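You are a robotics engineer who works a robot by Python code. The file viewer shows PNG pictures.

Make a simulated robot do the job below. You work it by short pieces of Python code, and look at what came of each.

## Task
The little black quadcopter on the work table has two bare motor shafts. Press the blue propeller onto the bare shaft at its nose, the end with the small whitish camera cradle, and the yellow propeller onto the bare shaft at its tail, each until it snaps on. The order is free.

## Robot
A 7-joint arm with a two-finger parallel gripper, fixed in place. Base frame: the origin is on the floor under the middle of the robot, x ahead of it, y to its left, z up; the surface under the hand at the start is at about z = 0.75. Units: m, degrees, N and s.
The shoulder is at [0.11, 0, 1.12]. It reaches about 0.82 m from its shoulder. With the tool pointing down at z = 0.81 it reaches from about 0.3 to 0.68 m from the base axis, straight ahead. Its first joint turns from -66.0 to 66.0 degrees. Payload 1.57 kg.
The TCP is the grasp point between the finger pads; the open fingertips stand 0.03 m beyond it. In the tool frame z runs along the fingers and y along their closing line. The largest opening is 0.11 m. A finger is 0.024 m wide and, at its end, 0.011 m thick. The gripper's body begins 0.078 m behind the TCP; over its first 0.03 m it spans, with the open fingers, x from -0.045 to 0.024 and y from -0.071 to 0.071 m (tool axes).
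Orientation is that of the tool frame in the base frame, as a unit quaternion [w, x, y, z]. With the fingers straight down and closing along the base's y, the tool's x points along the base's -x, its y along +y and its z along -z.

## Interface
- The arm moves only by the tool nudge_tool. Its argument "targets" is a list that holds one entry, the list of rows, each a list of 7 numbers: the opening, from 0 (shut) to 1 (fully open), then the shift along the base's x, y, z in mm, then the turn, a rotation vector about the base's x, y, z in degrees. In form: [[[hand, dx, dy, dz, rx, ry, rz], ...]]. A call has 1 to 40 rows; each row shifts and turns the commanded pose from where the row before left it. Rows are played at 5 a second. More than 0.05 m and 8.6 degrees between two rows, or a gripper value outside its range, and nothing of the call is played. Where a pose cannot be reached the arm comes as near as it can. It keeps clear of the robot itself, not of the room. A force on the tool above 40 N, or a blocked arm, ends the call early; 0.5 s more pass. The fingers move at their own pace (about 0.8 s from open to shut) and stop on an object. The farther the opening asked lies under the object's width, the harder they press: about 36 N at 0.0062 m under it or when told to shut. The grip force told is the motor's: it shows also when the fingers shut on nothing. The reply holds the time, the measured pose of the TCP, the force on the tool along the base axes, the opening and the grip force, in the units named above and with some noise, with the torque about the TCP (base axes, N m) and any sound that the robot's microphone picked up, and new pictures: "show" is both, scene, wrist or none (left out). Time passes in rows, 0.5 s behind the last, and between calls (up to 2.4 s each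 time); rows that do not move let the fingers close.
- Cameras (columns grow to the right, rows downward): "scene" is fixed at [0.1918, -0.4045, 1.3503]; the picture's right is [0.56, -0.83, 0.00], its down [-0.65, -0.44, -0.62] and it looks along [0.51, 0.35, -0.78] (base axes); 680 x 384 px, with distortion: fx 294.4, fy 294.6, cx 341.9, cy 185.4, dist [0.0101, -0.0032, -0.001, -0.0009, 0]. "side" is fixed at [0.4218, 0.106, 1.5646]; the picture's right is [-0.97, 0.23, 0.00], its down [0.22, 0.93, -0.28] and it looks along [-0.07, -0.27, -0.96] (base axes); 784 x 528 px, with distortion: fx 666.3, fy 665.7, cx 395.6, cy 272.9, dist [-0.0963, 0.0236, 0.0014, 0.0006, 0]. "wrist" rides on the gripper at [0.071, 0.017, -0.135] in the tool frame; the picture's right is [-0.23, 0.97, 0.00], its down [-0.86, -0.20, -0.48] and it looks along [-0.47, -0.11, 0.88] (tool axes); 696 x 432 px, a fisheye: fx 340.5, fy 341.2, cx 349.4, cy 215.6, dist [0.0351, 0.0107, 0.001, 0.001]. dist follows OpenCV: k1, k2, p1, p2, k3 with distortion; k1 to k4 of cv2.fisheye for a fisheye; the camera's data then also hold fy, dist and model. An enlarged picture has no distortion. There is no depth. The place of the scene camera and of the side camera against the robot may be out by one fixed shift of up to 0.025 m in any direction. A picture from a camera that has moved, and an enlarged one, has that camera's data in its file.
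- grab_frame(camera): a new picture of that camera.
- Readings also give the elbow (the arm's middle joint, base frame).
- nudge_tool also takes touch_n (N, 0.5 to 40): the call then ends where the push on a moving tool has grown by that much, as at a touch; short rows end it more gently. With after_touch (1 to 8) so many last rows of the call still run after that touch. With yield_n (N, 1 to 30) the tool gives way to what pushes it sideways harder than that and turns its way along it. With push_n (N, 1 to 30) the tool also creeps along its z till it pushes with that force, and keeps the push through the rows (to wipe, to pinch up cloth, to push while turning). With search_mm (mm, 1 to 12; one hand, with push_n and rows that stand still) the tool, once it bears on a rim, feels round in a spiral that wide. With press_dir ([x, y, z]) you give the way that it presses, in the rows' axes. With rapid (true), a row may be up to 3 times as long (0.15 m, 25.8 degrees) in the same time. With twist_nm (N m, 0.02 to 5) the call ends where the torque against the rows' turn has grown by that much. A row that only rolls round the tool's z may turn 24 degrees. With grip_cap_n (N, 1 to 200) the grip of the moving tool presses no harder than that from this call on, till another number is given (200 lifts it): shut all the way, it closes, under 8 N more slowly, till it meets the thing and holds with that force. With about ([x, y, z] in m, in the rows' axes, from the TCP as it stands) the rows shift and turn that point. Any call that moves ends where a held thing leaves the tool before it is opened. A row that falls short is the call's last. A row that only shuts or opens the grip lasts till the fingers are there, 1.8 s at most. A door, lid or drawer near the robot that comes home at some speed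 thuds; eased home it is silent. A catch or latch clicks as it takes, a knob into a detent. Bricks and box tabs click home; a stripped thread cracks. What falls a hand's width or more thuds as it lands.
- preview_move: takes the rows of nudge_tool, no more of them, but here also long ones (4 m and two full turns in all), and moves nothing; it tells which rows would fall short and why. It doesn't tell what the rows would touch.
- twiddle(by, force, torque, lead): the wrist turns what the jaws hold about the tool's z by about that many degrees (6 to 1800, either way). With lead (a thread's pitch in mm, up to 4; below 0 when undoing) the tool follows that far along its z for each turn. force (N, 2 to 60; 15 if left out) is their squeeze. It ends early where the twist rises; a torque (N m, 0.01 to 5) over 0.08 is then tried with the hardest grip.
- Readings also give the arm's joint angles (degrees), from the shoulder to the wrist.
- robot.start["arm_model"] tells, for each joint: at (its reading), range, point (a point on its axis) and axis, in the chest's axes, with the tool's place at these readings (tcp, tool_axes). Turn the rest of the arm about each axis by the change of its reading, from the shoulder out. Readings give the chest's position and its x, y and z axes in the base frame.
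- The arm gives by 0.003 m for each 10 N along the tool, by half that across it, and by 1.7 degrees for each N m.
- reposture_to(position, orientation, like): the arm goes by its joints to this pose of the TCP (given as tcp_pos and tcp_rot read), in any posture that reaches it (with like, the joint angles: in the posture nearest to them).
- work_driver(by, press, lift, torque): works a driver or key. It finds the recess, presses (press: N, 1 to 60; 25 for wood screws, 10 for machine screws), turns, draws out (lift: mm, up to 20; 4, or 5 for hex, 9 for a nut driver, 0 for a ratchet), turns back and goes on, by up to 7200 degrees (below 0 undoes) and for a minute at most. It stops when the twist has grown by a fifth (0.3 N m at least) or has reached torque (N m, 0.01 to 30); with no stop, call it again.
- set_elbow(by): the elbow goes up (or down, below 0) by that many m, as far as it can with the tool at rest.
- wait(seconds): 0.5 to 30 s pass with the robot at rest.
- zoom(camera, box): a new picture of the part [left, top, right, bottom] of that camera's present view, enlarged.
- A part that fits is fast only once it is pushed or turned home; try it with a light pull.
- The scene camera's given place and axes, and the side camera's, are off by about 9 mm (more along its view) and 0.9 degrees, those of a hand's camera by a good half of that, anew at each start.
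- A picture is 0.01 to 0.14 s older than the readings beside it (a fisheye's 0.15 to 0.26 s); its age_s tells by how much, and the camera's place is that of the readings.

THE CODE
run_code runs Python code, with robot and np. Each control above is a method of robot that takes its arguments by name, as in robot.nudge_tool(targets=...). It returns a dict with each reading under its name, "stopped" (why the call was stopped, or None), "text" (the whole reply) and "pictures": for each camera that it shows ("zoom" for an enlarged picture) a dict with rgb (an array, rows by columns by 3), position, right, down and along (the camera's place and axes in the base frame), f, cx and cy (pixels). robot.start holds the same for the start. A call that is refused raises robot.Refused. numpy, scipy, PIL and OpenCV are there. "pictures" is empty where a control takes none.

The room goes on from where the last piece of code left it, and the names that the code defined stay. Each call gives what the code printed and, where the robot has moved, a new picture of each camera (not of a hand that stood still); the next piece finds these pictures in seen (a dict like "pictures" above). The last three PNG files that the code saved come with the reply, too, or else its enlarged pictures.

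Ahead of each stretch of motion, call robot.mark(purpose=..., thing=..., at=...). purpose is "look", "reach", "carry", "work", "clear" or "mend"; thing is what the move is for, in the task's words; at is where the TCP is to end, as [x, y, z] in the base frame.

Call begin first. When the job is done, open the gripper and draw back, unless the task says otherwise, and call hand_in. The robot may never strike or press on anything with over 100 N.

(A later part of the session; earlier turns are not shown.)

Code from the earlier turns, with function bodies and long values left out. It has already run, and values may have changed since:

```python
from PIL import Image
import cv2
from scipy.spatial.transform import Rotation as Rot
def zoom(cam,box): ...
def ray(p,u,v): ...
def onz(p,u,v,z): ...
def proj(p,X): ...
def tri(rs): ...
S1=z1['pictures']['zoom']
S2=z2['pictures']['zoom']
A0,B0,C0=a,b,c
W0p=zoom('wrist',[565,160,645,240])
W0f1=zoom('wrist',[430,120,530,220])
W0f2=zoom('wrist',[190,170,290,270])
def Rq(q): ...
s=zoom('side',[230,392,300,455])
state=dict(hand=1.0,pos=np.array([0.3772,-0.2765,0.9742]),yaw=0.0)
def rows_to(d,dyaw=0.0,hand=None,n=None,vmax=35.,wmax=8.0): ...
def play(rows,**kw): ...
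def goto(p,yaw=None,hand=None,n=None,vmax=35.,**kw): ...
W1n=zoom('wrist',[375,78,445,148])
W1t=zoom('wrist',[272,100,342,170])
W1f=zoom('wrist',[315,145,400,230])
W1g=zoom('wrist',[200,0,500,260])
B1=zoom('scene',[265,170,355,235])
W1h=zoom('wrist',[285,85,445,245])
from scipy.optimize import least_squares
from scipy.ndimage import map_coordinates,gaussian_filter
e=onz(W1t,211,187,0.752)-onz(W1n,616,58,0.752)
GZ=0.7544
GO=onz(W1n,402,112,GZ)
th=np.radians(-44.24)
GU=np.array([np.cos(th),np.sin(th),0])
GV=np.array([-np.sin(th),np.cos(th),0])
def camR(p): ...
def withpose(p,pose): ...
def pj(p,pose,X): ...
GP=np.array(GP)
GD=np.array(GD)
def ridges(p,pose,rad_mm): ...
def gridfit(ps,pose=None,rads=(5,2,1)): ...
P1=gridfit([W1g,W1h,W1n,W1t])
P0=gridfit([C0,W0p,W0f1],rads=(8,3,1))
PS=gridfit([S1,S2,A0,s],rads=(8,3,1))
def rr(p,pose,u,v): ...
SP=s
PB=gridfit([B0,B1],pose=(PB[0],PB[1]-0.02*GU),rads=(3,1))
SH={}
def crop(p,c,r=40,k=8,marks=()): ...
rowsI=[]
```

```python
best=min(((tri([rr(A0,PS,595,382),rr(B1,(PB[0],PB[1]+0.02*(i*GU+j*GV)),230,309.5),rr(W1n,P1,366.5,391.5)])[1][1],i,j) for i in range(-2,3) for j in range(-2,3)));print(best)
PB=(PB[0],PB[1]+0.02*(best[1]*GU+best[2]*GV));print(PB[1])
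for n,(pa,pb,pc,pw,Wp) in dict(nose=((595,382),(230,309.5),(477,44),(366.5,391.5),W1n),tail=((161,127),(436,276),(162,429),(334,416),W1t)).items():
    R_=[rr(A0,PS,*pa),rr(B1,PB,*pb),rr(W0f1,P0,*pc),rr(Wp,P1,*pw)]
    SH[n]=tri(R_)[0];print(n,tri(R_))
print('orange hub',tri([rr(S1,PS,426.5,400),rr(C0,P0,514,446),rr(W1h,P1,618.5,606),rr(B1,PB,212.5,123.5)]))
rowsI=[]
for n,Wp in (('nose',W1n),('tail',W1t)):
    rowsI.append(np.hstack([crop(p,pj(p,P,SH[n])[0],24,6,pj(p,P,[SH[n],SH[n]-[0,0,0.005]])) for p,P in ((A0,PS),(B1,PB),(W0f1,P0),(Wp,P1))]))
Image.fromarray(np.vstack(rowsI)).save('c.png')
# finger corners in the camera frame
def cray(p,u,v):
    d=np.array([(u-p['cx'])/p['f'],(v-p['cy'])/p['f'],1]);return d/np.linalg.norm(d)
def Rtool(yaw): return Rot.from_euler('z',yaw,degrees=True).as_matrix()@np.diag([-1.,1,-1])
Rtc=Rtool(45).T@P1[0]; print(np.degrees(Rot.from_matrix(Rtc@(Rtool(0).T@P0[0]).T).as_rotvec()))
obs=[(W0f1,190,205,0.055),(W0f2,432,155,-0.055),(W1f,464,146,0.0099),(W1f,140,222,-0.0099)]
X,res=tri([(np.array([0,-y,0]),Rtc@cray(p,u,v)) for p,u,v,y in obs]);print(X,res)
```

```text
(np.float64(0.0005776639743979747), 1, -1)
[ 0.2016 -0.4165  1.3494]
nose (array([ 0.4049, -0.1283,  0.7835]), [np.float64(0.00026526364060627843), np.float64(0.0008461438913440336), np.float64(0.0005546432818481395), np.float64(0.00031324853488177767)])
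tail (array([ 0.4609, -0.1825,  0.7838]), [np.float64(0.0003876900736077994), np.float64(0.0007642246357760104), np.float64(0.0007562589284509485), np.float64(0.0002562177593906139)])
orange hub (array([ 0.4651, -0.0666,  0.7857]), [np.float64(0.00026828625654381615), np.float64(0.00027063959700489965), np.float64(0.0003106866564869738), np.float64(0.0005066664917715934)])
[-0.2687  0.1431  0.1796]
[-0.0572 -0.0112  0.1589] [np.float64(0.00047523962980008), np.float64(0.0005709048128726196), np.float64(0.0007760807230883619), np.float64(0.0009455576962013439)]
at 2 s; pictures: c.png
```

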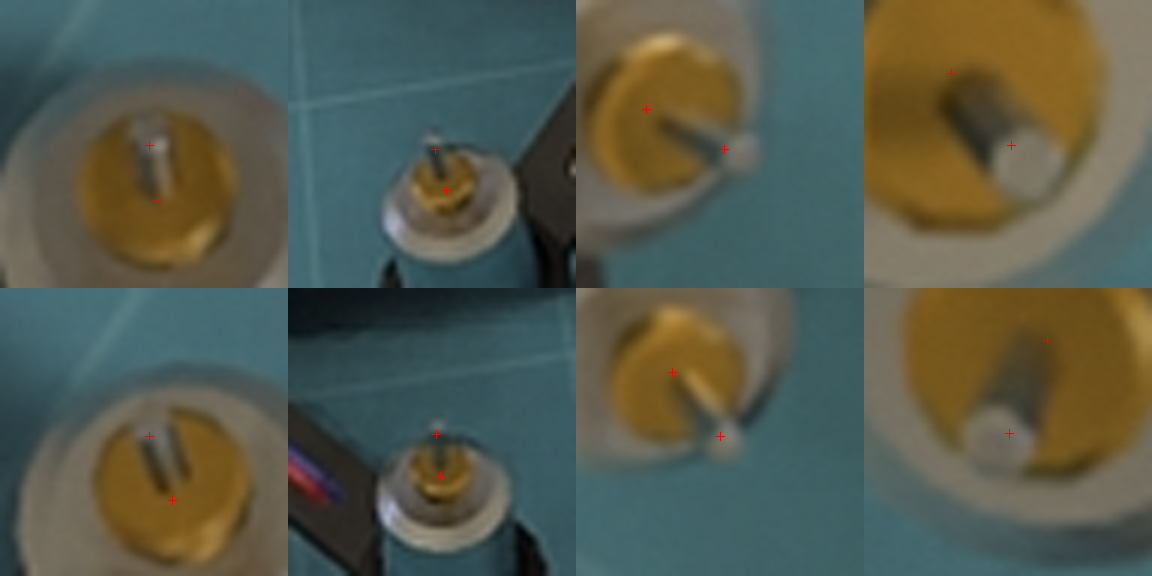

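```python
for n,(pa,pc,pw,Wp) in dict(nose=((594.3,380.8),(478,44.5),(366.5,391.5),W1n),tail=((160,126.5),(160.5,429.5),(334,416),W1t)).items():
    R_=[rr(A0,PS,*pa),rr(W0f1,P0,*pc),rr(Wp,P1,*pw)]
    SH[n]=tri(R_)[0];print(n,tri(R_))
print('orange hub',tri([rr(S1,PS,426.5,400),rr(C0,P0,514,446),rr(W1h,P1,618.5,606)]))
for e in (0,0.0005,0.0008,0.0011):
    X,res=tri([(np.array([0,-y-np.sign(y)*e,0]),Rtc@cray(p,u,v)) for p,u,v,y in obs])
    X2,res2=tri([(np.array([0,-y-np.sign(y)*e,0]),Rtc@cray(p,u,v)) for p,u,v,y in [(W0f1,204,449,0.055),(W0f2,526,394,-0.055)]])
    print(e,X,np.array(res)*1000,X2,np.array(res2)*1000)
rowsI=[]
for n,Wp in (('nose',W1n),('tail',W1t)):
    rowsI.append(np.hstack([crop(p,pj(p,P,SH[n])[0],24,6,pj(p,P,[SH[n],SH[n]-[0,0,0.005]])) for p,P in ((A0,PS),(B1,PB),(W0f1,P0),(Wp,P1))]))
Image.fromarray(np.vstack(rowsI)).save('c.png')
PR={}
for n,pts in dict(blue=((446,315),(555,150),(339,483)),yellow=((274,204),(377,36),(174,377))).items():
    P=[onz(withpose(SP,PS),*q,z) for q,z in zip(pts,(0.7594,0.758,0.758))]; d=P[2]-P[1]; PR[n]=P[0]
    print(n,P[0],np.linalg.norm(d),np.degrees(np.arctan2(d[1],d[0])))
def ortho(p,pose,c,yaw,half=0.032,k=12):
    n=int(half*1000*k); a=np.radians(yaw); f=np.array([np.cos(a),np.sin(a),0]); l=np.array([-np.sin(a),np.cos(a),0])
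    U,V=np.meshgrid(np.arange(-n,n+1),np.arange(-n,n+1)); X=c+(U[...,None]*l+V[...,None]*f)/k/1000
    uv=pj(p,pose,X.reshape(-1,3)).reshape(*U.shape,2).astype(np.float32)
    im=cv2.remap(p['rgb'],uv[...,0],uv[...,1],cv2.INTER_CUBIC)
    for q in (-12,0,12): cv2.line(im,(n-10*k,n+q*k),(n+10*k,n+q*k),(255,255,255),1)
    for q in (-5,0,5): cv2.line(im,(n+q*k,0),(n+q*k,2*n),(255,255,255),1)
    return im
Image.fromarray(ortho(SP,PS,PR['blue'],45.5)).save('o.png')
```

```text
nose (array([ 0.4048, -0.1282,  0.7848]), [np.float64(4.076138032191281e-05), np.float64(0.0001439255089164065), np.float64(0.0001721027285777921)])
tail (array([ 0.4607, -0.1824,  0.7847]), [np.float64(0.00013466399042279842), np.float64(0.00015340188662181525), np.float64(0.00028412972401219546)])
orange hub (array([ 0.465 , -0.0665,  0.786 ]), [np.float64(0.00018882665086698117), np.float64(0.00027351113682101864), np.float64(8.949879008365745e-05)])
0 [-0.0572 -0.0112  0.1589] [0.4752 0.5709 0.7761 0.9456] [-0.0802 -0.0113  0.1594] [0.9608 0.9608]
0.0005 [-0.0578 -0.0114  0.1606] [0.4722 0.5434 0.4107 0.5719] [-0.0809 -0.0114  0.1609] [0.9696 0.9696]
0.0008 [-0.0582 -0.0114  0.1617] [0.4771 0.5315 0.2277 0.3559] [-0.0813 -0.0115  0.1618] [0.9748 0.9748]
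0.0011 [-0.0586 -0.0115  0.1627] [0.487  0.5234 0.2064 0.1764] [-0.0818 -0.0116  0.1626] [0.98 0.98]
blue [0.5562 0.0287 0.7594] 0.05475645156995351 45.51228469648949
yellow [0.5777 0.0078 0.7594] 0.0550657306257638 48.37524577961237
at 2 s; pictures: c.png, o.png
```

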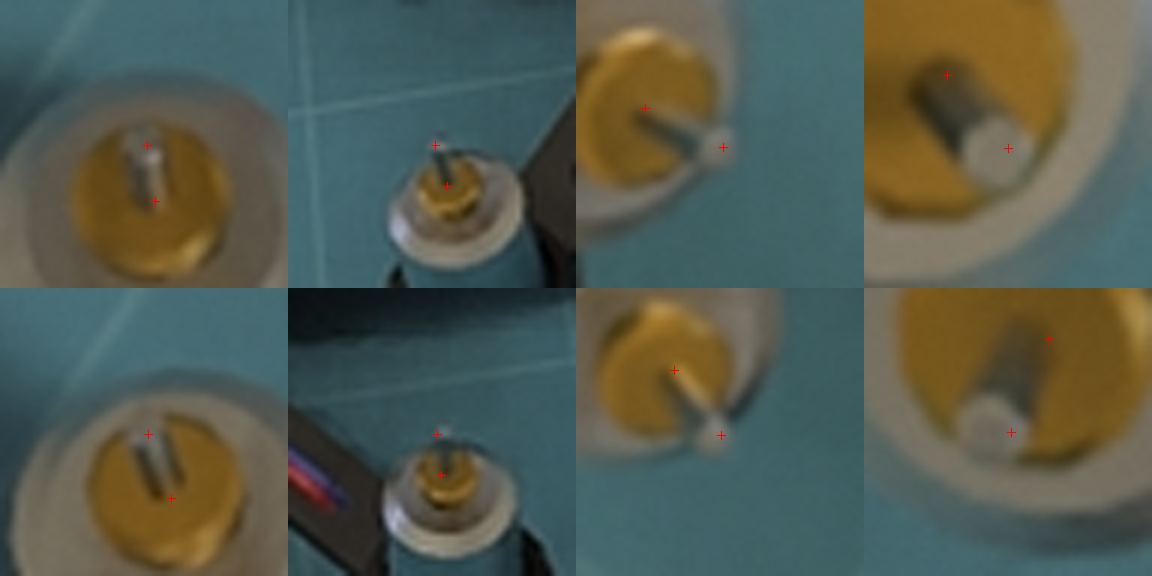

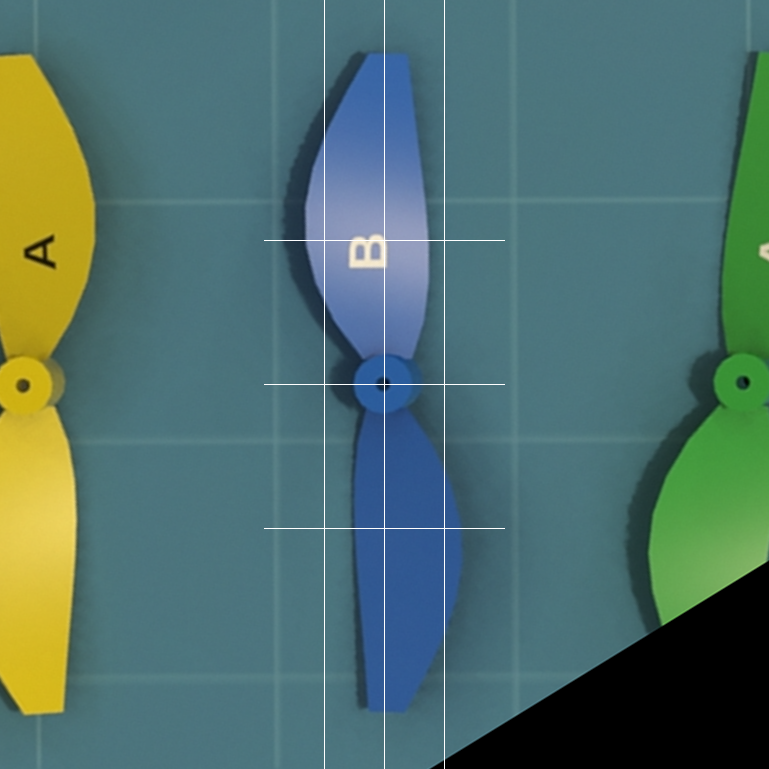

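```python
from math import comb
def curve(pts,yaw=None,hand=None,n=None,vmax=35.,**kw):
    C=np.array([state['pos']]+[list(p) for p in pts],float); m=len(C)-1
    u=np.linspace(0,1,400); Bz=sum(comb(m,i)*(u**i*(1-u)**(m-i))[:,None]*C[i] for i in range(m+1))
    L=np.r_[0,np.cumsum(np.linalg.norm(np.diff(Bz,axis=0),axis=1))]
    dy=0 if yaw is None else yaw-state['yaw']; hand=state['hand'] if hand is None else hand
    if n is None: n=max(3,int(np.ceil(1.5*max(L[-1]*1000/vmax,abs(dy)/8))))
    t=np.linspace(0,1,n+1); s_=3*t**2-2*t**3
    P=np.c_[[np.interp(s_*L[-1],L,Bz[:,k]) for k in range(3)]].T
    rows=[[float(state['hand']+(hand-state['hand'])*t[i+1]),*map(float,(P[i+1]-P[i])*1000),0.,0.,float(dy*(s_[i+1]-s_[i]))] for i in range(n)]
    return play(rows,**kw)
robot.mark(purpose='reach',thing='blue propeller',at=[0.559,0.026,0.783])
r=curve([[0.55,0.012,0.875],[0.559,0.026,0.798]],yaw=52,hand=0.17)
def wview(boxes=([200,0,500,260],[285,85,445,245],[322,140,392,210])):
    ps=[zoom('wrist',b) for b in boxes]; return ps,gridfit(ps)
W2,P2=wview()
TIPc=Rtc.T@np.array([-0.070,-0.0115,0.1625])
print('tip G',P2[1]+P2[0]@TIPc)
```

```text
time: 4.8
tcp_pos: [0.5587, 0.0265, 0.797]
tcp_rot: [0.0, -0.436, 0.9, 0.0]
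contact_force: [0.3, -0.3, 0.8]
ft_torque: [-0.01, 0.02, 0.0]
width: 0.0201
gripper_force: 0.0
joint angles: [-5.4, 63.9, 6.2, 91.8, -13.4, 25.0, -31.4]
elbow: [0.4214, 0.0286, 1.2458]
joints allow a turn about the tool's z of: [260.0, -180.0]
chest position: [0.1096, -0.0002, 1.1204]
chest axes: [[1.0, 0.0, 0.0], [0.0, 1.0, 0.0], [0.0, 0.0, 1.0]]
stopped None cmd {'hand': 0.17, 'pos': array([0.559, 0.026, 0.798]), 'yaw': np.float64(52.0)}
cam [ 0.5034 -0.0194  0.9318] [-0.6244  0.7811  0.0009] [0.686  0.5479 0.4788] [ 0.3735  0.2996 -0.8779]
n 377 med 0.177 pos [ 0.5005 -0.0173  0.9328] dpos mm [-2.8533  2.0766  0.968 ] drot [-0.0451  0.0573  0.3656]
tip G [0.5532 0.0303 0.7703]
at 5 s; pictures: scene, wrist, side, 024_zoom.png, 025_zoom.png, 026_zoom.png
```

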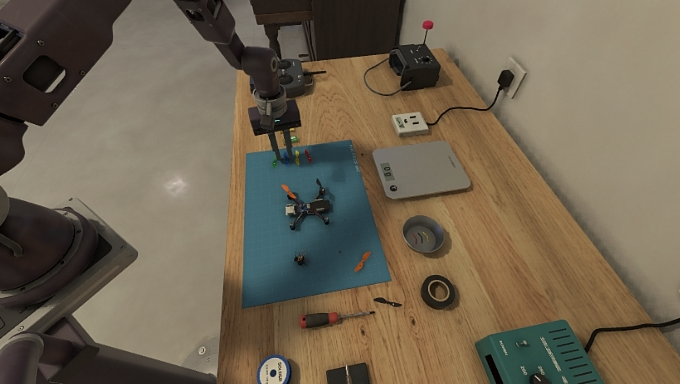

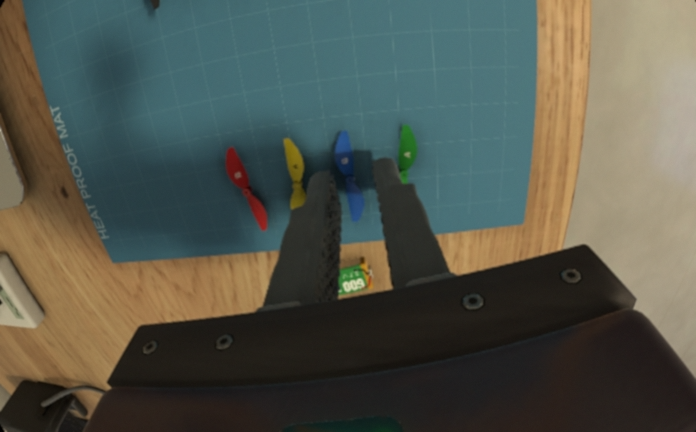

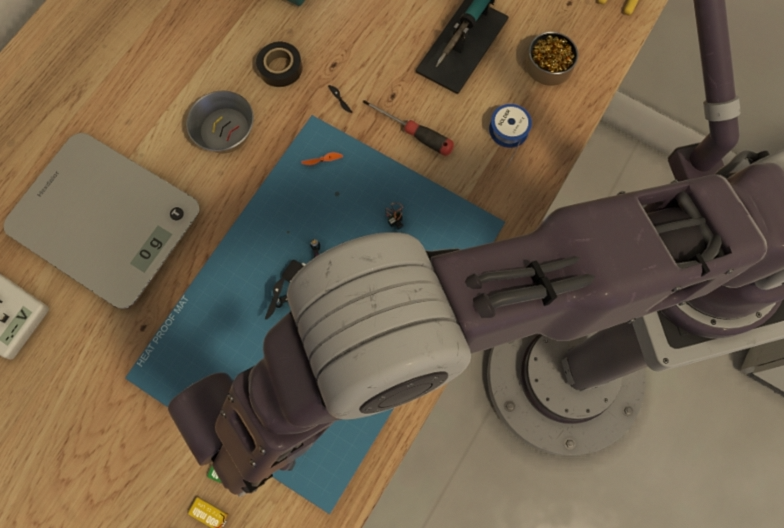

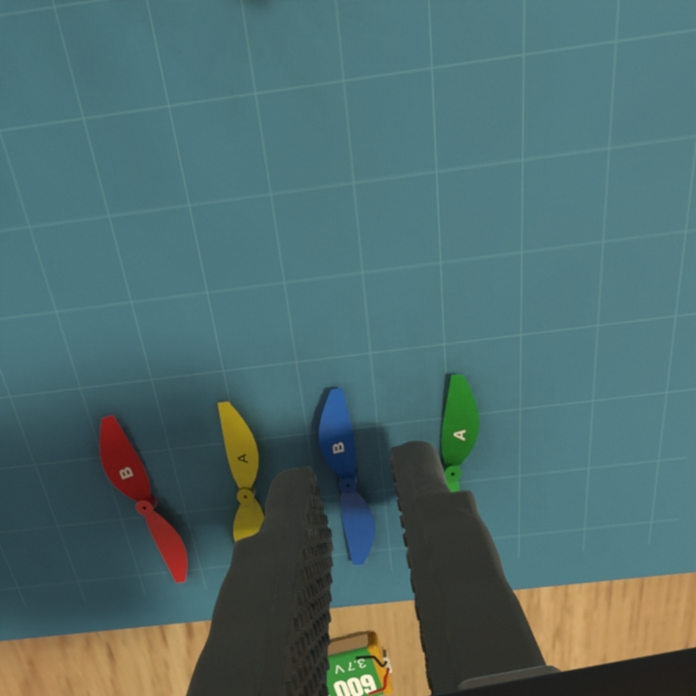

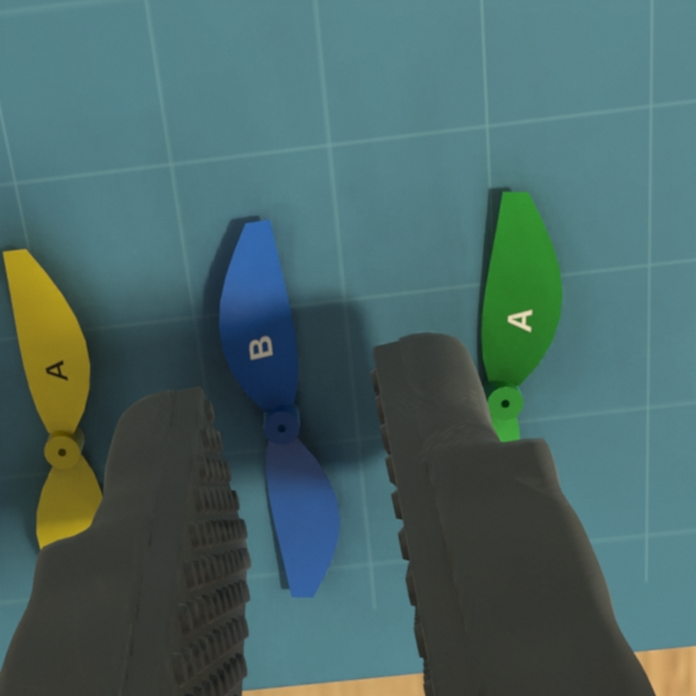

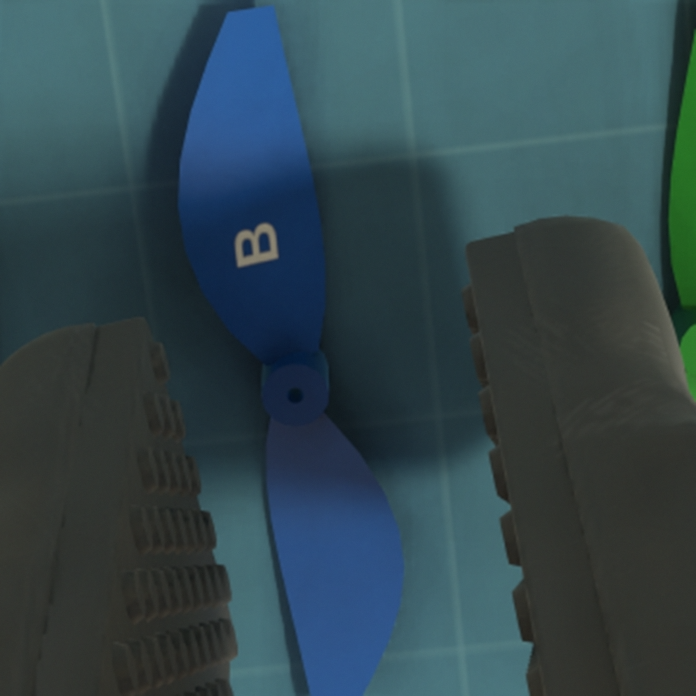

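```python
print(tri([rr(SP,PS,446,315),rr(W0p,P0,243,411),rr(W2[2],P2,295,395.5)]))
hb=onz(withpose(W2[2],P2),295,395.5,0.7594);hy=onz(withpose(W2[1],P2),62,452,0.7594);print(hb,hy,PR)
tip=P2[1]+P2[0]@TIPc;print((hb-tip)*1000)
for P,y in ((P0,0),(P1,45),(P2,52)):
    print(np.degrees(Rot.from_matrix(Rtool(y).T@P[0]@Rtc.T).as_rotvec()))
B2=zoom('scene',[245,120,335,185])
```

```text
(array([0.5563, 0.0288, 0.7593]), [np.float64(3.950366191686882e-05), np.float64(0.00010716756382787347), np.float64(0.0001338381597508467)])
[0.5564 0.0287 0.7594] [0.5778 0.0078 0.7594] {'blue': array([0.5562, 0.0287, 0.7594]), 'yellow': array([0.5777, 0.0078, 0.7594])}
[  3.1929  -1.56   -10.8835]
[ 0.2687 -0.1431 -0.1796]
[0. 0. 0.]
[0.1881 0.0191 0.1029]
at 5 s; pictures: 028_zoom.png
```

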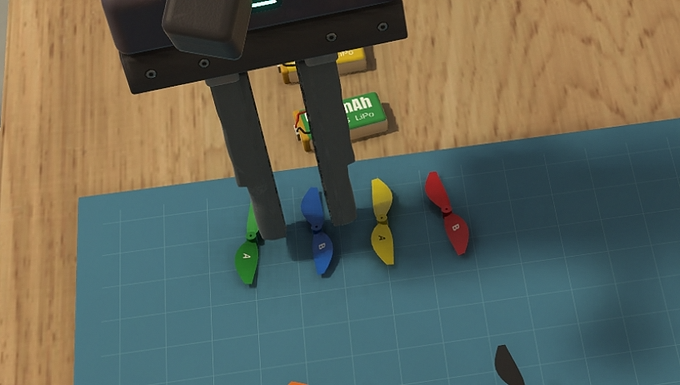

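```python
h=0.135
rows=[[h,0.8,-0.4,-1,0,0,0],[h,1.3,-0.6,-2,0,0,0],[h,1.0,-0.5,-3,0,0,0],[h,0,0,-3,0,0,0],[h,0,0,-2.2,0,0,0],[h,0,0,-1.5,0,0,0]]+[[h,0,0,-0.7,0,0,0]]*9+[[h,0,0,0.8,0,0,0]]
r=play(rows,touch_n=2.5,after_touch=1)
W3,P3=wview()
print('tip G',P3[1]+P3[0]@TIPc)
```

```text
time: 8.3
tcp_pos: [0.5619, 0.0257, 0.7829]
tcp_rot: [0.001, -0.44, 0.898, -0.001]
contact_force: [1.1, 0.9, -0.8]
ft_torque: [0.01, -0.01, 0.0]
width: 0.0152
gripper_force: 0.2
joint angles: [-5.1, 66.1, 6.3, 90.1, -14.0, 24.5, -31.8]
elbow: [0.426, 0.03, 1.2312]
joints allow a turn about the tool's z of: [260.0, -180.0]
a touch in row 12; it went on from row 16
chest position: [0.1096, -0.0002, 1.1204]
chest axes: [[1.0, 0.0, 0.0], [0.0, 1.0, 0.0], [0.0, 0.0, 1.0]]
stopped None cmd {'hand': 0.135, 'pos': array([0.5621, 0.0245, 0.7798]), 'yaw': np.float64(52.0)}
cam [ 0.5051 -0.0213  0.9182] [-0.6305  0.7762 -0.0016] [0.6813 0.5544 0.478 ] [ 0.372   0.3002 -0.8783]
n 305 med 0.162 pos [ 0.5044 -0.019   0.9169] dpos mm [-0.6607  2.3397 -1.3375] drot [0.1135 0.0201 0.4401]
tip G [0.5569 0.0292 0.7545]
at 8 s; pictures: scene, wrist, side, 030_zoom.png, 031_zoom.png, 032_zoom.png
```

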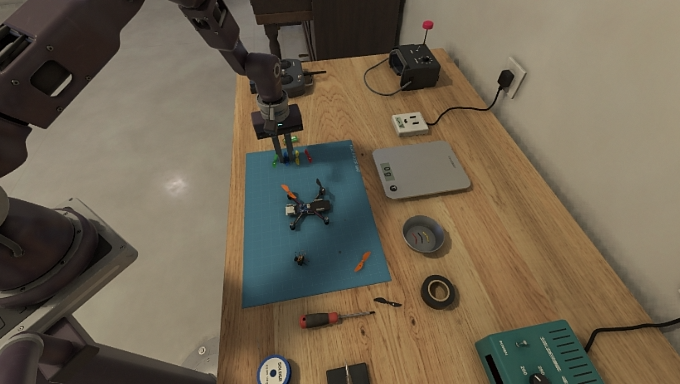

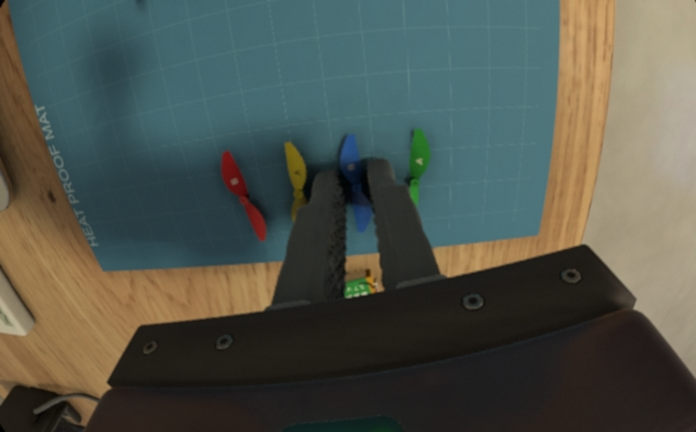

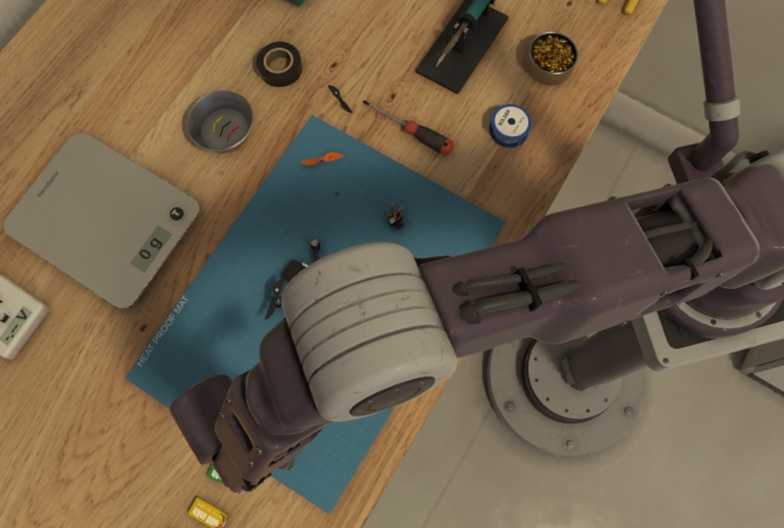

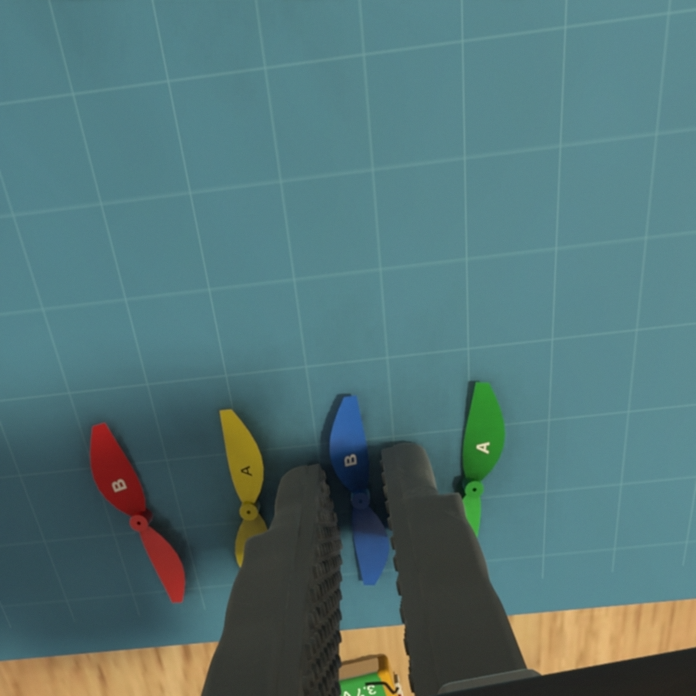

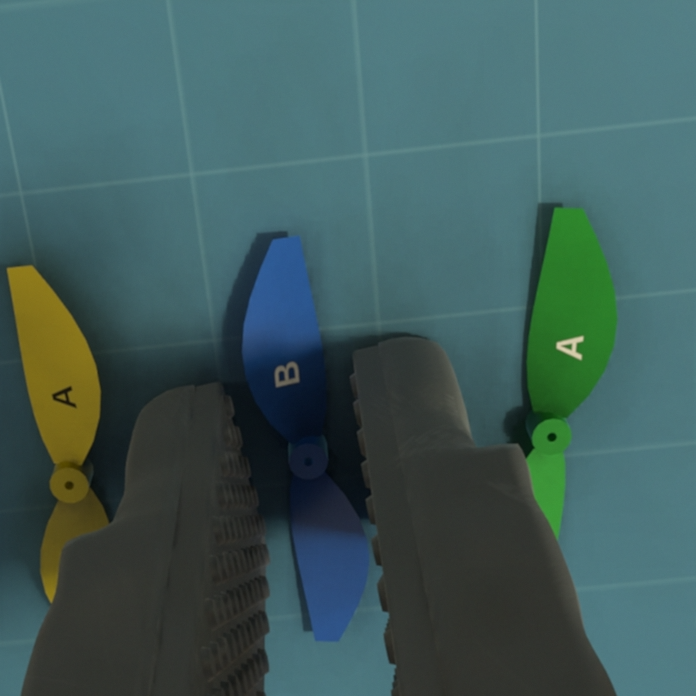

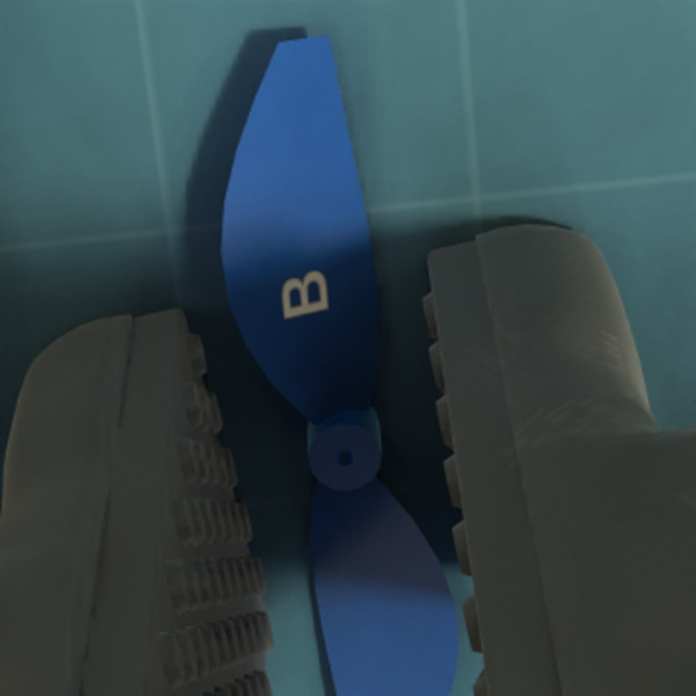

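```python
state['pos']=np.array([0.5621,0.0247,0.7826])
r=play([[0,0,0,0,0,0,0]],grip_cap_n=7)
r=play([[0,0,0,0,0,0,0]],grip_cap_n=30)
W4,P4=wview()
print('tip G',P4[1]+P4[0]@TIPc)
```

```text
time: 9.0
tcp_pos: [0.5624, 0.0259, 0.784]
tcp_rot: [0.001, -0.44, 0.898, -0.001]
contact_force: [0.8, 0.2, -0.7]
mean force: [0.05, 0.0, -0.04]
ft_torque: [0.01, 0.0, -0.04]
width: 0.0077
gripper_force: 6.1
joint angles: [-5.3, 66.1, 6.2, 90.3, -14.0, 24.4, -31.7]
elbow: [0.4262, 0.0335, 1.2325]
joints allow a turn about the tool's z of: [260.0, -180.0]
chest position: [0.1096, -0.0002, 1.1204]
chest axes: [[1.0, 0.0, 0.0], [0.0, 1.0, 0.0], [0.0, 0.0, 1.0]]
stopped None cmd {'hand': 0, 'pos': array([0.5621, 0.0247, 0.7826]), 'yaw': np.float64(52.0)}
cam [ 0.5039 -0.0195  0.9177] [-0.6309  0.7759 -0.0025] [0.6807 0.5551 0.4781] [ 0.3724  0.2998 -0.8783]
time: 9.3
tcp_pos: [0.5624, 0.0259, 0.7841]
tcp_rot: [0.001, -0.44, 0.898, -0.001]
contact_force: [-0.6, 0.1, 0.7]
mean force: [-0.03, 0.05, -0.63]
ft_torque: [0.02, 0.0, 0.01]
width: 0.0073
gripper_force: 28.8
joint angles: [-5.3, 66.1, 6.2, 90.3, -14.0, 24.3, -31.7]
elbow: [0.4262, 0.0335, 1.2325]
joints allow a turn about the tool's z of: [260.0, -180.0]
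chest position: [0.1096, -0.0002, 1.1204]
chest axes: [[1.0, 0.0, 0.0], [0.0, 1.0, 0.0], [0.0, 0.0, 1.0]]
stopped None cmd {'hand': 0, 'pos': array([0.5621, 0.0247, 0.7826]), 'yaw': np.float64(52.0)}
cam [ 0.5039 -0.0195  0.9178] [-0.6308  0.776  -0.0027] [0.6806 0.5551 0.4782] [ 0.3726  0.2997 -0.8783]
n 309 med 0.168 pos [ 0.5039 -0.0183  0.9178] dpos mm [-0.0131  1.212  -0.0483] drot [0.1409 0.0377 0.4132]
tip G [0.5564 0.0298 0.7554]
at 9 s; pictures: scene, wrist, side, 036_zoom.png, 037_zoom.png, 038_zoom.png
```

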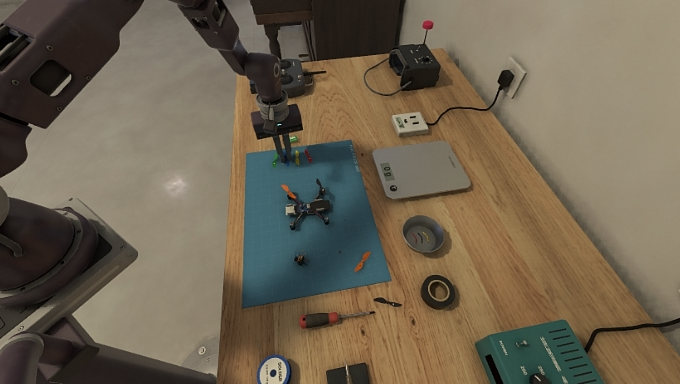

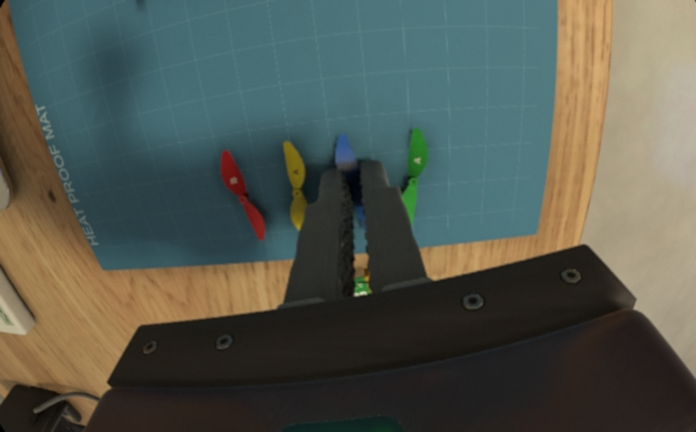

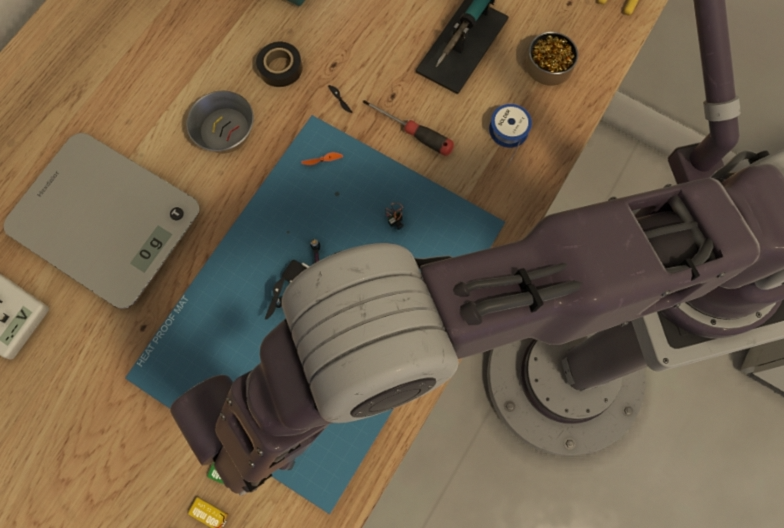

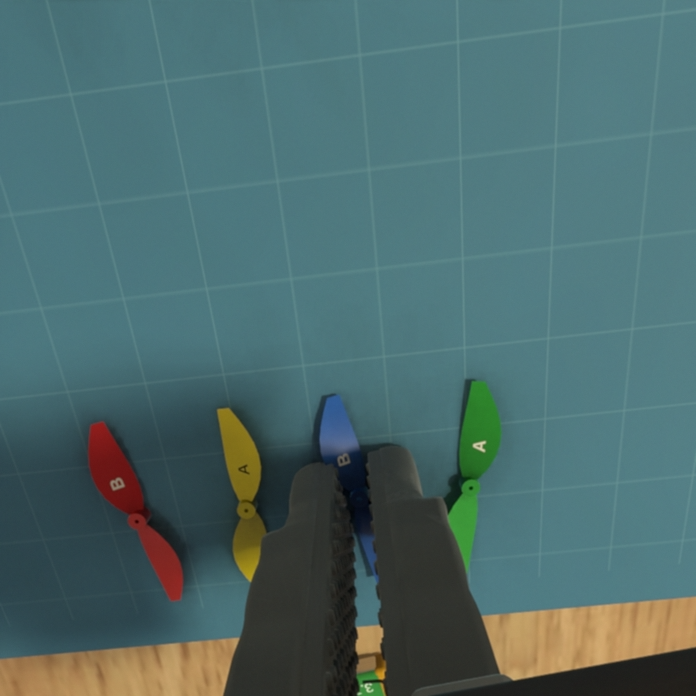

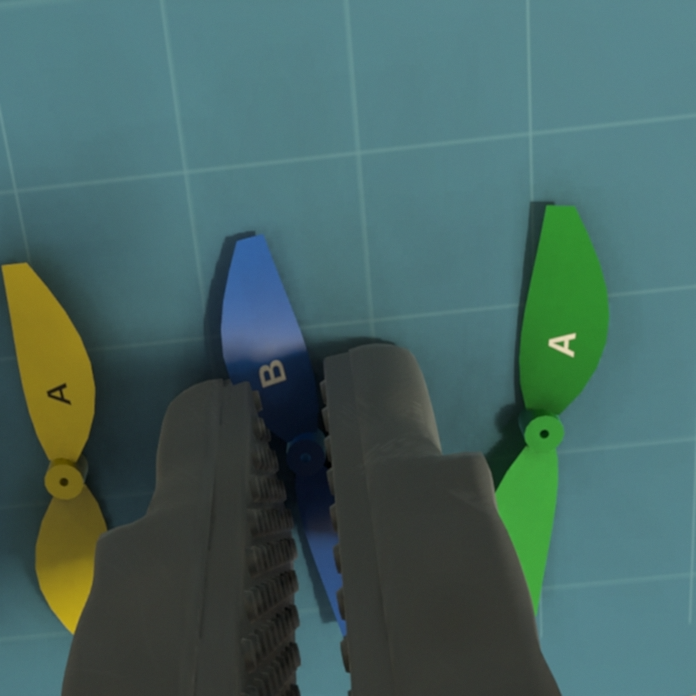

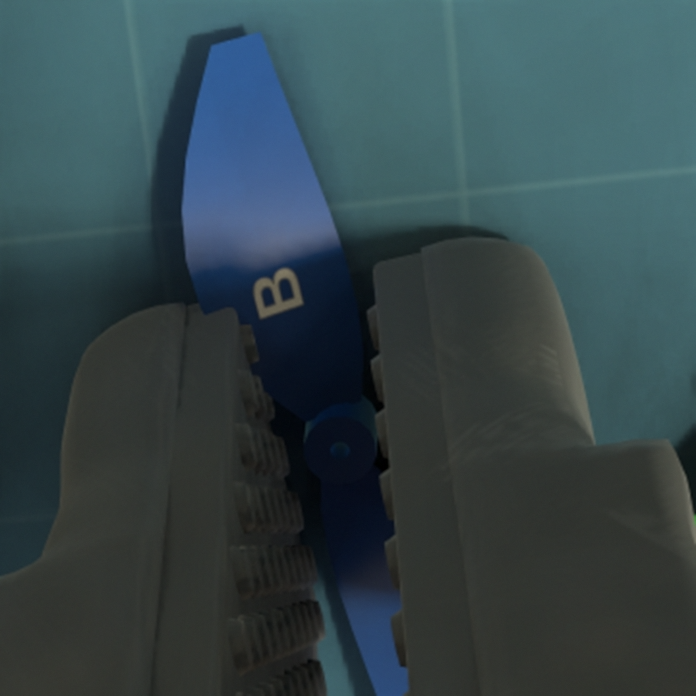

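```python
def enh(im,g=3.0): return np.clip(im.astype(float)*g,0,255).astype(np.uint8)
def hubdraw(p,P,top,axis=(0,0,1),g=2.5,r=70,k=5):
    axis=np.array(axis,float);axis/=np.linalg.norm(axis); e1=np.cross(axis,[0,1,0]);e1/=np.linalg.norm(e1);e2=np.cross(axis,e1)
    c=pj(p,P,top)[0]; im=enh(crop(p,c,r,k),g); u,v=np.round(c)
    a=np.linspace(0,2*np.pi,25)
    for dz,rad,col in ((0,0.0025,(255,0,0)),(0.005,0.0025,(0,255,0)),(0,0.0005,(255,0,0))):
        for q in pj(p,P,top-dz*axis+rad*(np.cos(a)[:,None]*e1+np.sin(a)[:,None]*e2)):
            cv2.circle(im,(int(round((q[0]-u+r+0.5)*k-0.5)),int(round((q[1]-v+r+0.5)*k-0.5))),1,col,-1)
    return im
h3=onz(withpose(W3[2],P3),344.5,457.5,0.7594);h4=onz(withpose(W4[2],P4),339,449.5,0.7594);print(h3,h4)
Image.fromarray(np.hstack([hubdraw(W3[2],P3,h3),hubdraw(W4[2],P4,h4,g=3.5)])).save('c.png')
for W,P,h_,pts in ((W3,P3,h3,((279,42),(330,37))),(W4,P4,h4,((211,45),(260,32)))):
    Q=[onz(withpose(W[2],P),*q,0.7575) for q in pts]; m=(Q[0]+Q[1])/2; d=h_-m
    print(np.linalg.norm(d[:2]),np.degrees(np.arctan2(d[1],d[0])),np.degrees(np.arctan2(*(Q[1]-Q[0])[1::-1])))
Image.fromarray(np.hstack([ortho(W3[1],P3,h3-[0,0,0.002],45.5)[:,200:-200],ortho(W4[1],P4,h4-[0,0,0.002],53.5)[:,200:-200]])).save('o.png')
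B4=zoom('scene',[245,120,335,185])
```

```text
[0.5564 0.0287 0.7594] [0.556  0.029  0.7594]
0.027504177434069847 45.204358918707214 135.16458320003238
0.02781921153198598 53.36780456093534 144.45137493692226
at 9 s; pictures: c.png, o.png
```

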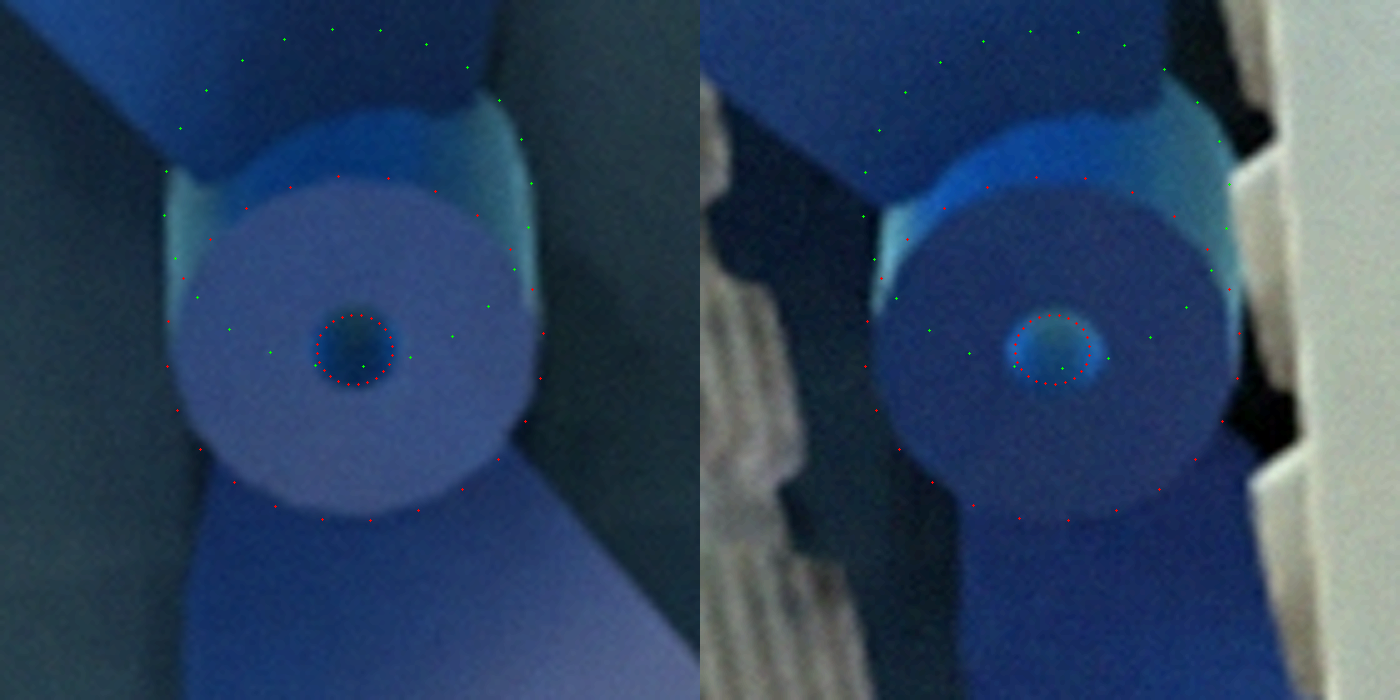

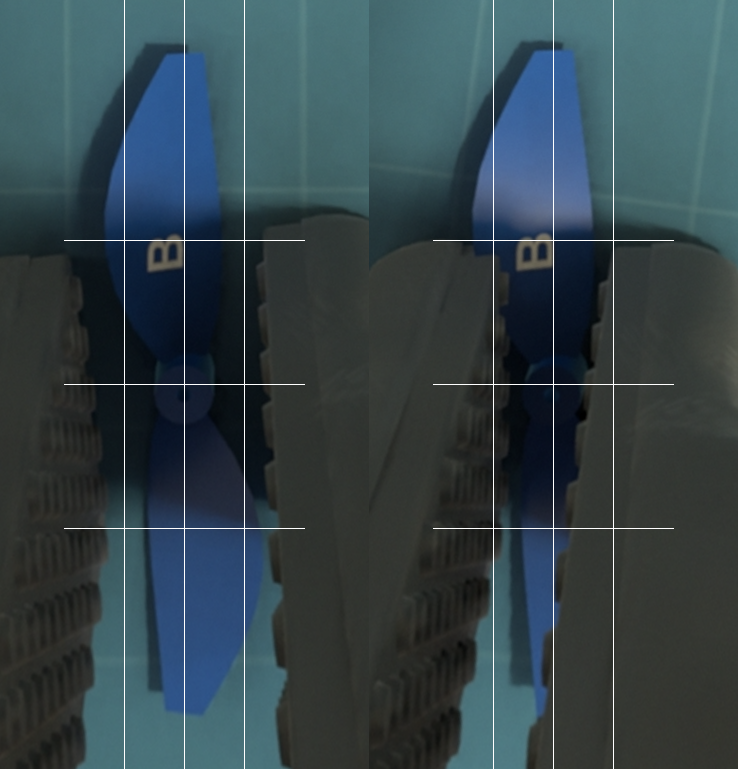

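```python
HUBc=P4[0].T@(h4-P4[1])
robot.mark(purpose='carry',thing='blue propeller',at=[0.4085,-0.1296,0.816])
r=curve([[0.5621,0.0247,0.87],[0.4085,-0.1296,0.86],[0.4085,-0.1296,0.820]])
W5,P5=wview()
print('hub G',P5[1]+P5[0]@HUBc,SH['nose'])
B5=zoom('scene',[250,185,340,250])
```

```text
time: 12.1
tcp_pos: [0.4092, -0.1281, 0.8212]
tcp_rot: [0.001, -0.44, 0.898, -0.001]
contact_force: [0.9, 0.0, -0.7]
ft_torque: [-0.01, 0.0, -0.02]
width: 0.0071
gripper_force: 27.9
joint angles: [15.2, 52.8, -0.3, 128.0, -17.7, -0.9, -50.0]
elbow: [0.3819, -0.0763, 1.2998]
joints allow a turn about the tool's z of: [310.0, -180.0]
chest position: [0.1096, -0.0002, 1.1204]
chest axes: [[1.0, 0.0, 0.0], [0.0, 1.0, 0.0], [0.0, 0.0, 1.0]]
stopped None cmd {'hand': 0.0, 'pos': array([ 0.4085, -0.1296,  0.82  ]), 'yaw': np.float64(52.0)}
cam [ 0.3536 -0.1735  0.9559] [-0.6303  0.7764 -0.0008] [0.6811 0.5533 0.4797] [ 0.3729  0.3017 -0.8775]
n 559 med 0.15 pos [ 0.3526 -0.1751  0.9556] dpos mm [-1.0495 -1.6013 -0.3341] drot [ 0.1647 -0.0532  0.4771]
hub G [ 0.4049 -0.1273  0.7974] [ 0.4048 -0.1282  0.7848]
at 12 s; pictures: scene, wrist, side, 043_zoom.png, 044_zoom.png, 045_zoom.png
```

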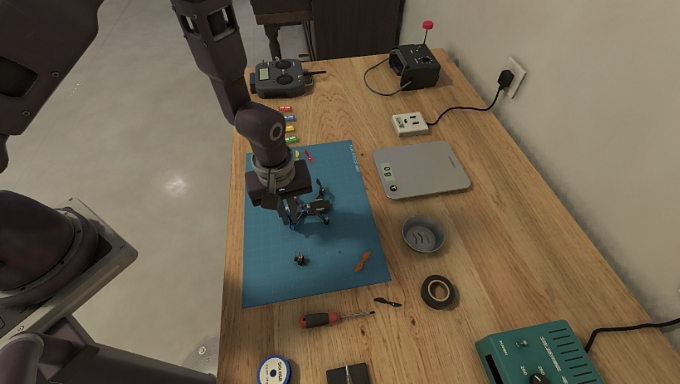

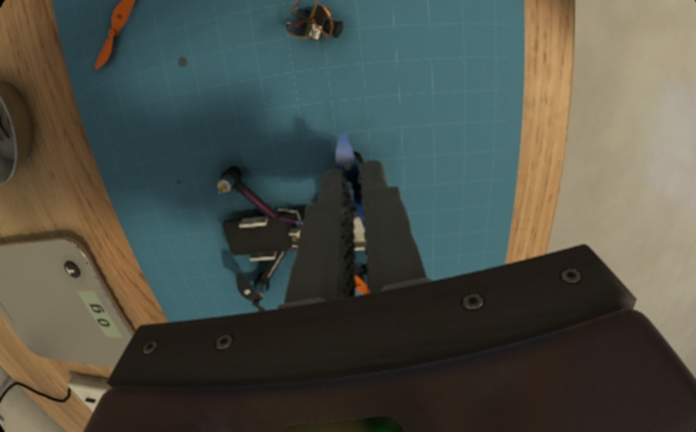

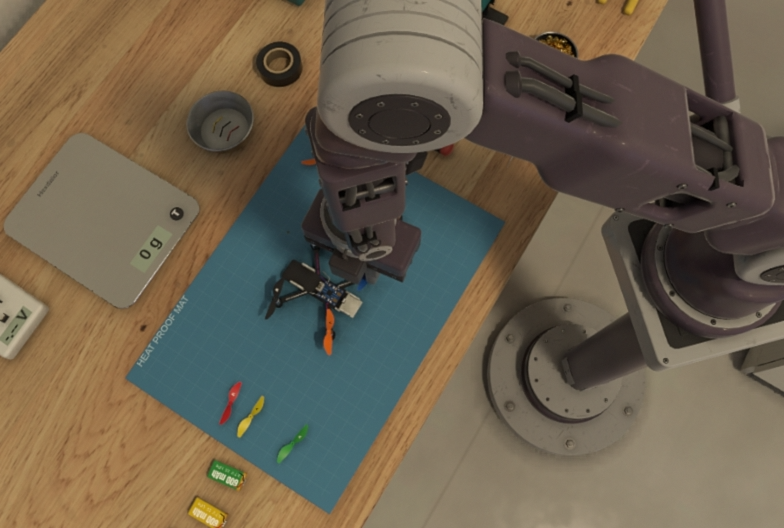

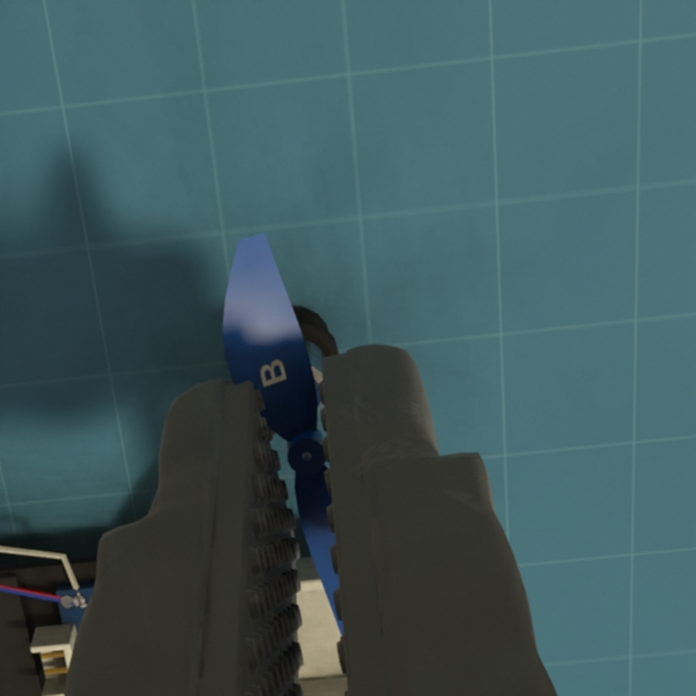

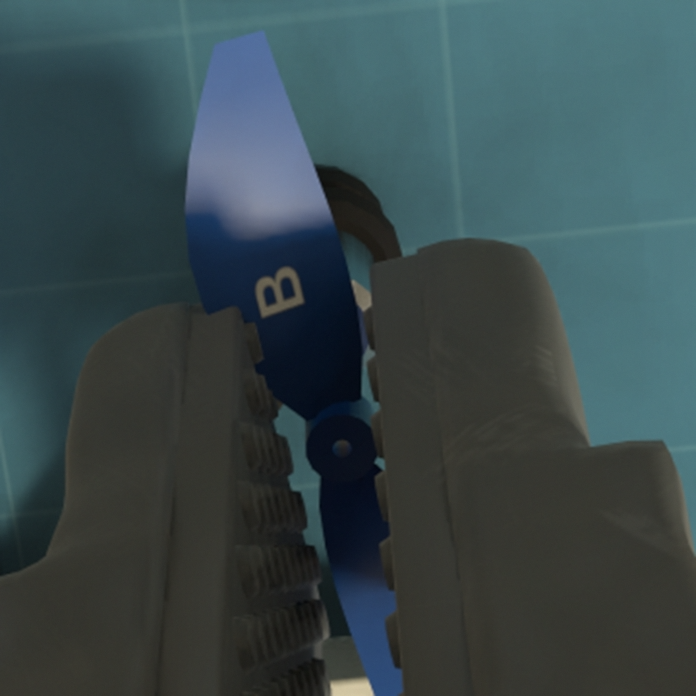

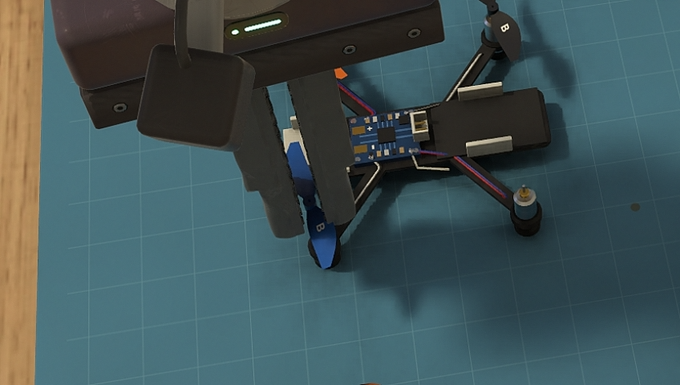

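```python
dist_h=np.linalg.norm(HUBc)
HUBc=cray(W5[2],342,448.5)*dist_h
h5=P5[1]+P5[0]@HUBc;print(h5)
l=np.array([-np.sin(np.radians(53)),np.cos(np.radians(53)),0]);fw=np.array([np.cos(np.radians(53)),np.sin(np.radians(53)),0])
Image.fromarray(np.hstack([hubdraw(W5[2],P5,h5,g=3),hubdraw(W5[2],P5,h5,axis=np.array([0,0,1])-l*0.052,g=3)])).save('c.png')
W5t=zoom('wrist',[195,150,265,220]);S5=zoom('side',[330,255,400,315])
print(pj(W5t,P5,SH['tail']))
Image.fromarray(np.hstack([crop(W5t,pj(W5t,P5,SH['tail'])[0],60,5,pj(W5t,P5,[SH['tail'],SH['tail']-[0,0,0.0048]])),enh(crop(B5,(312,205),75,4),1.8)])).save('d.png')
Image.fromarray(S5['rgb']).save('e.png')
```

```text
[ 0.4047 -0.1272  0.7974]
[[277.5648 415.2137]]
at 12 s; pictures: c.png, d.png, e.png
```

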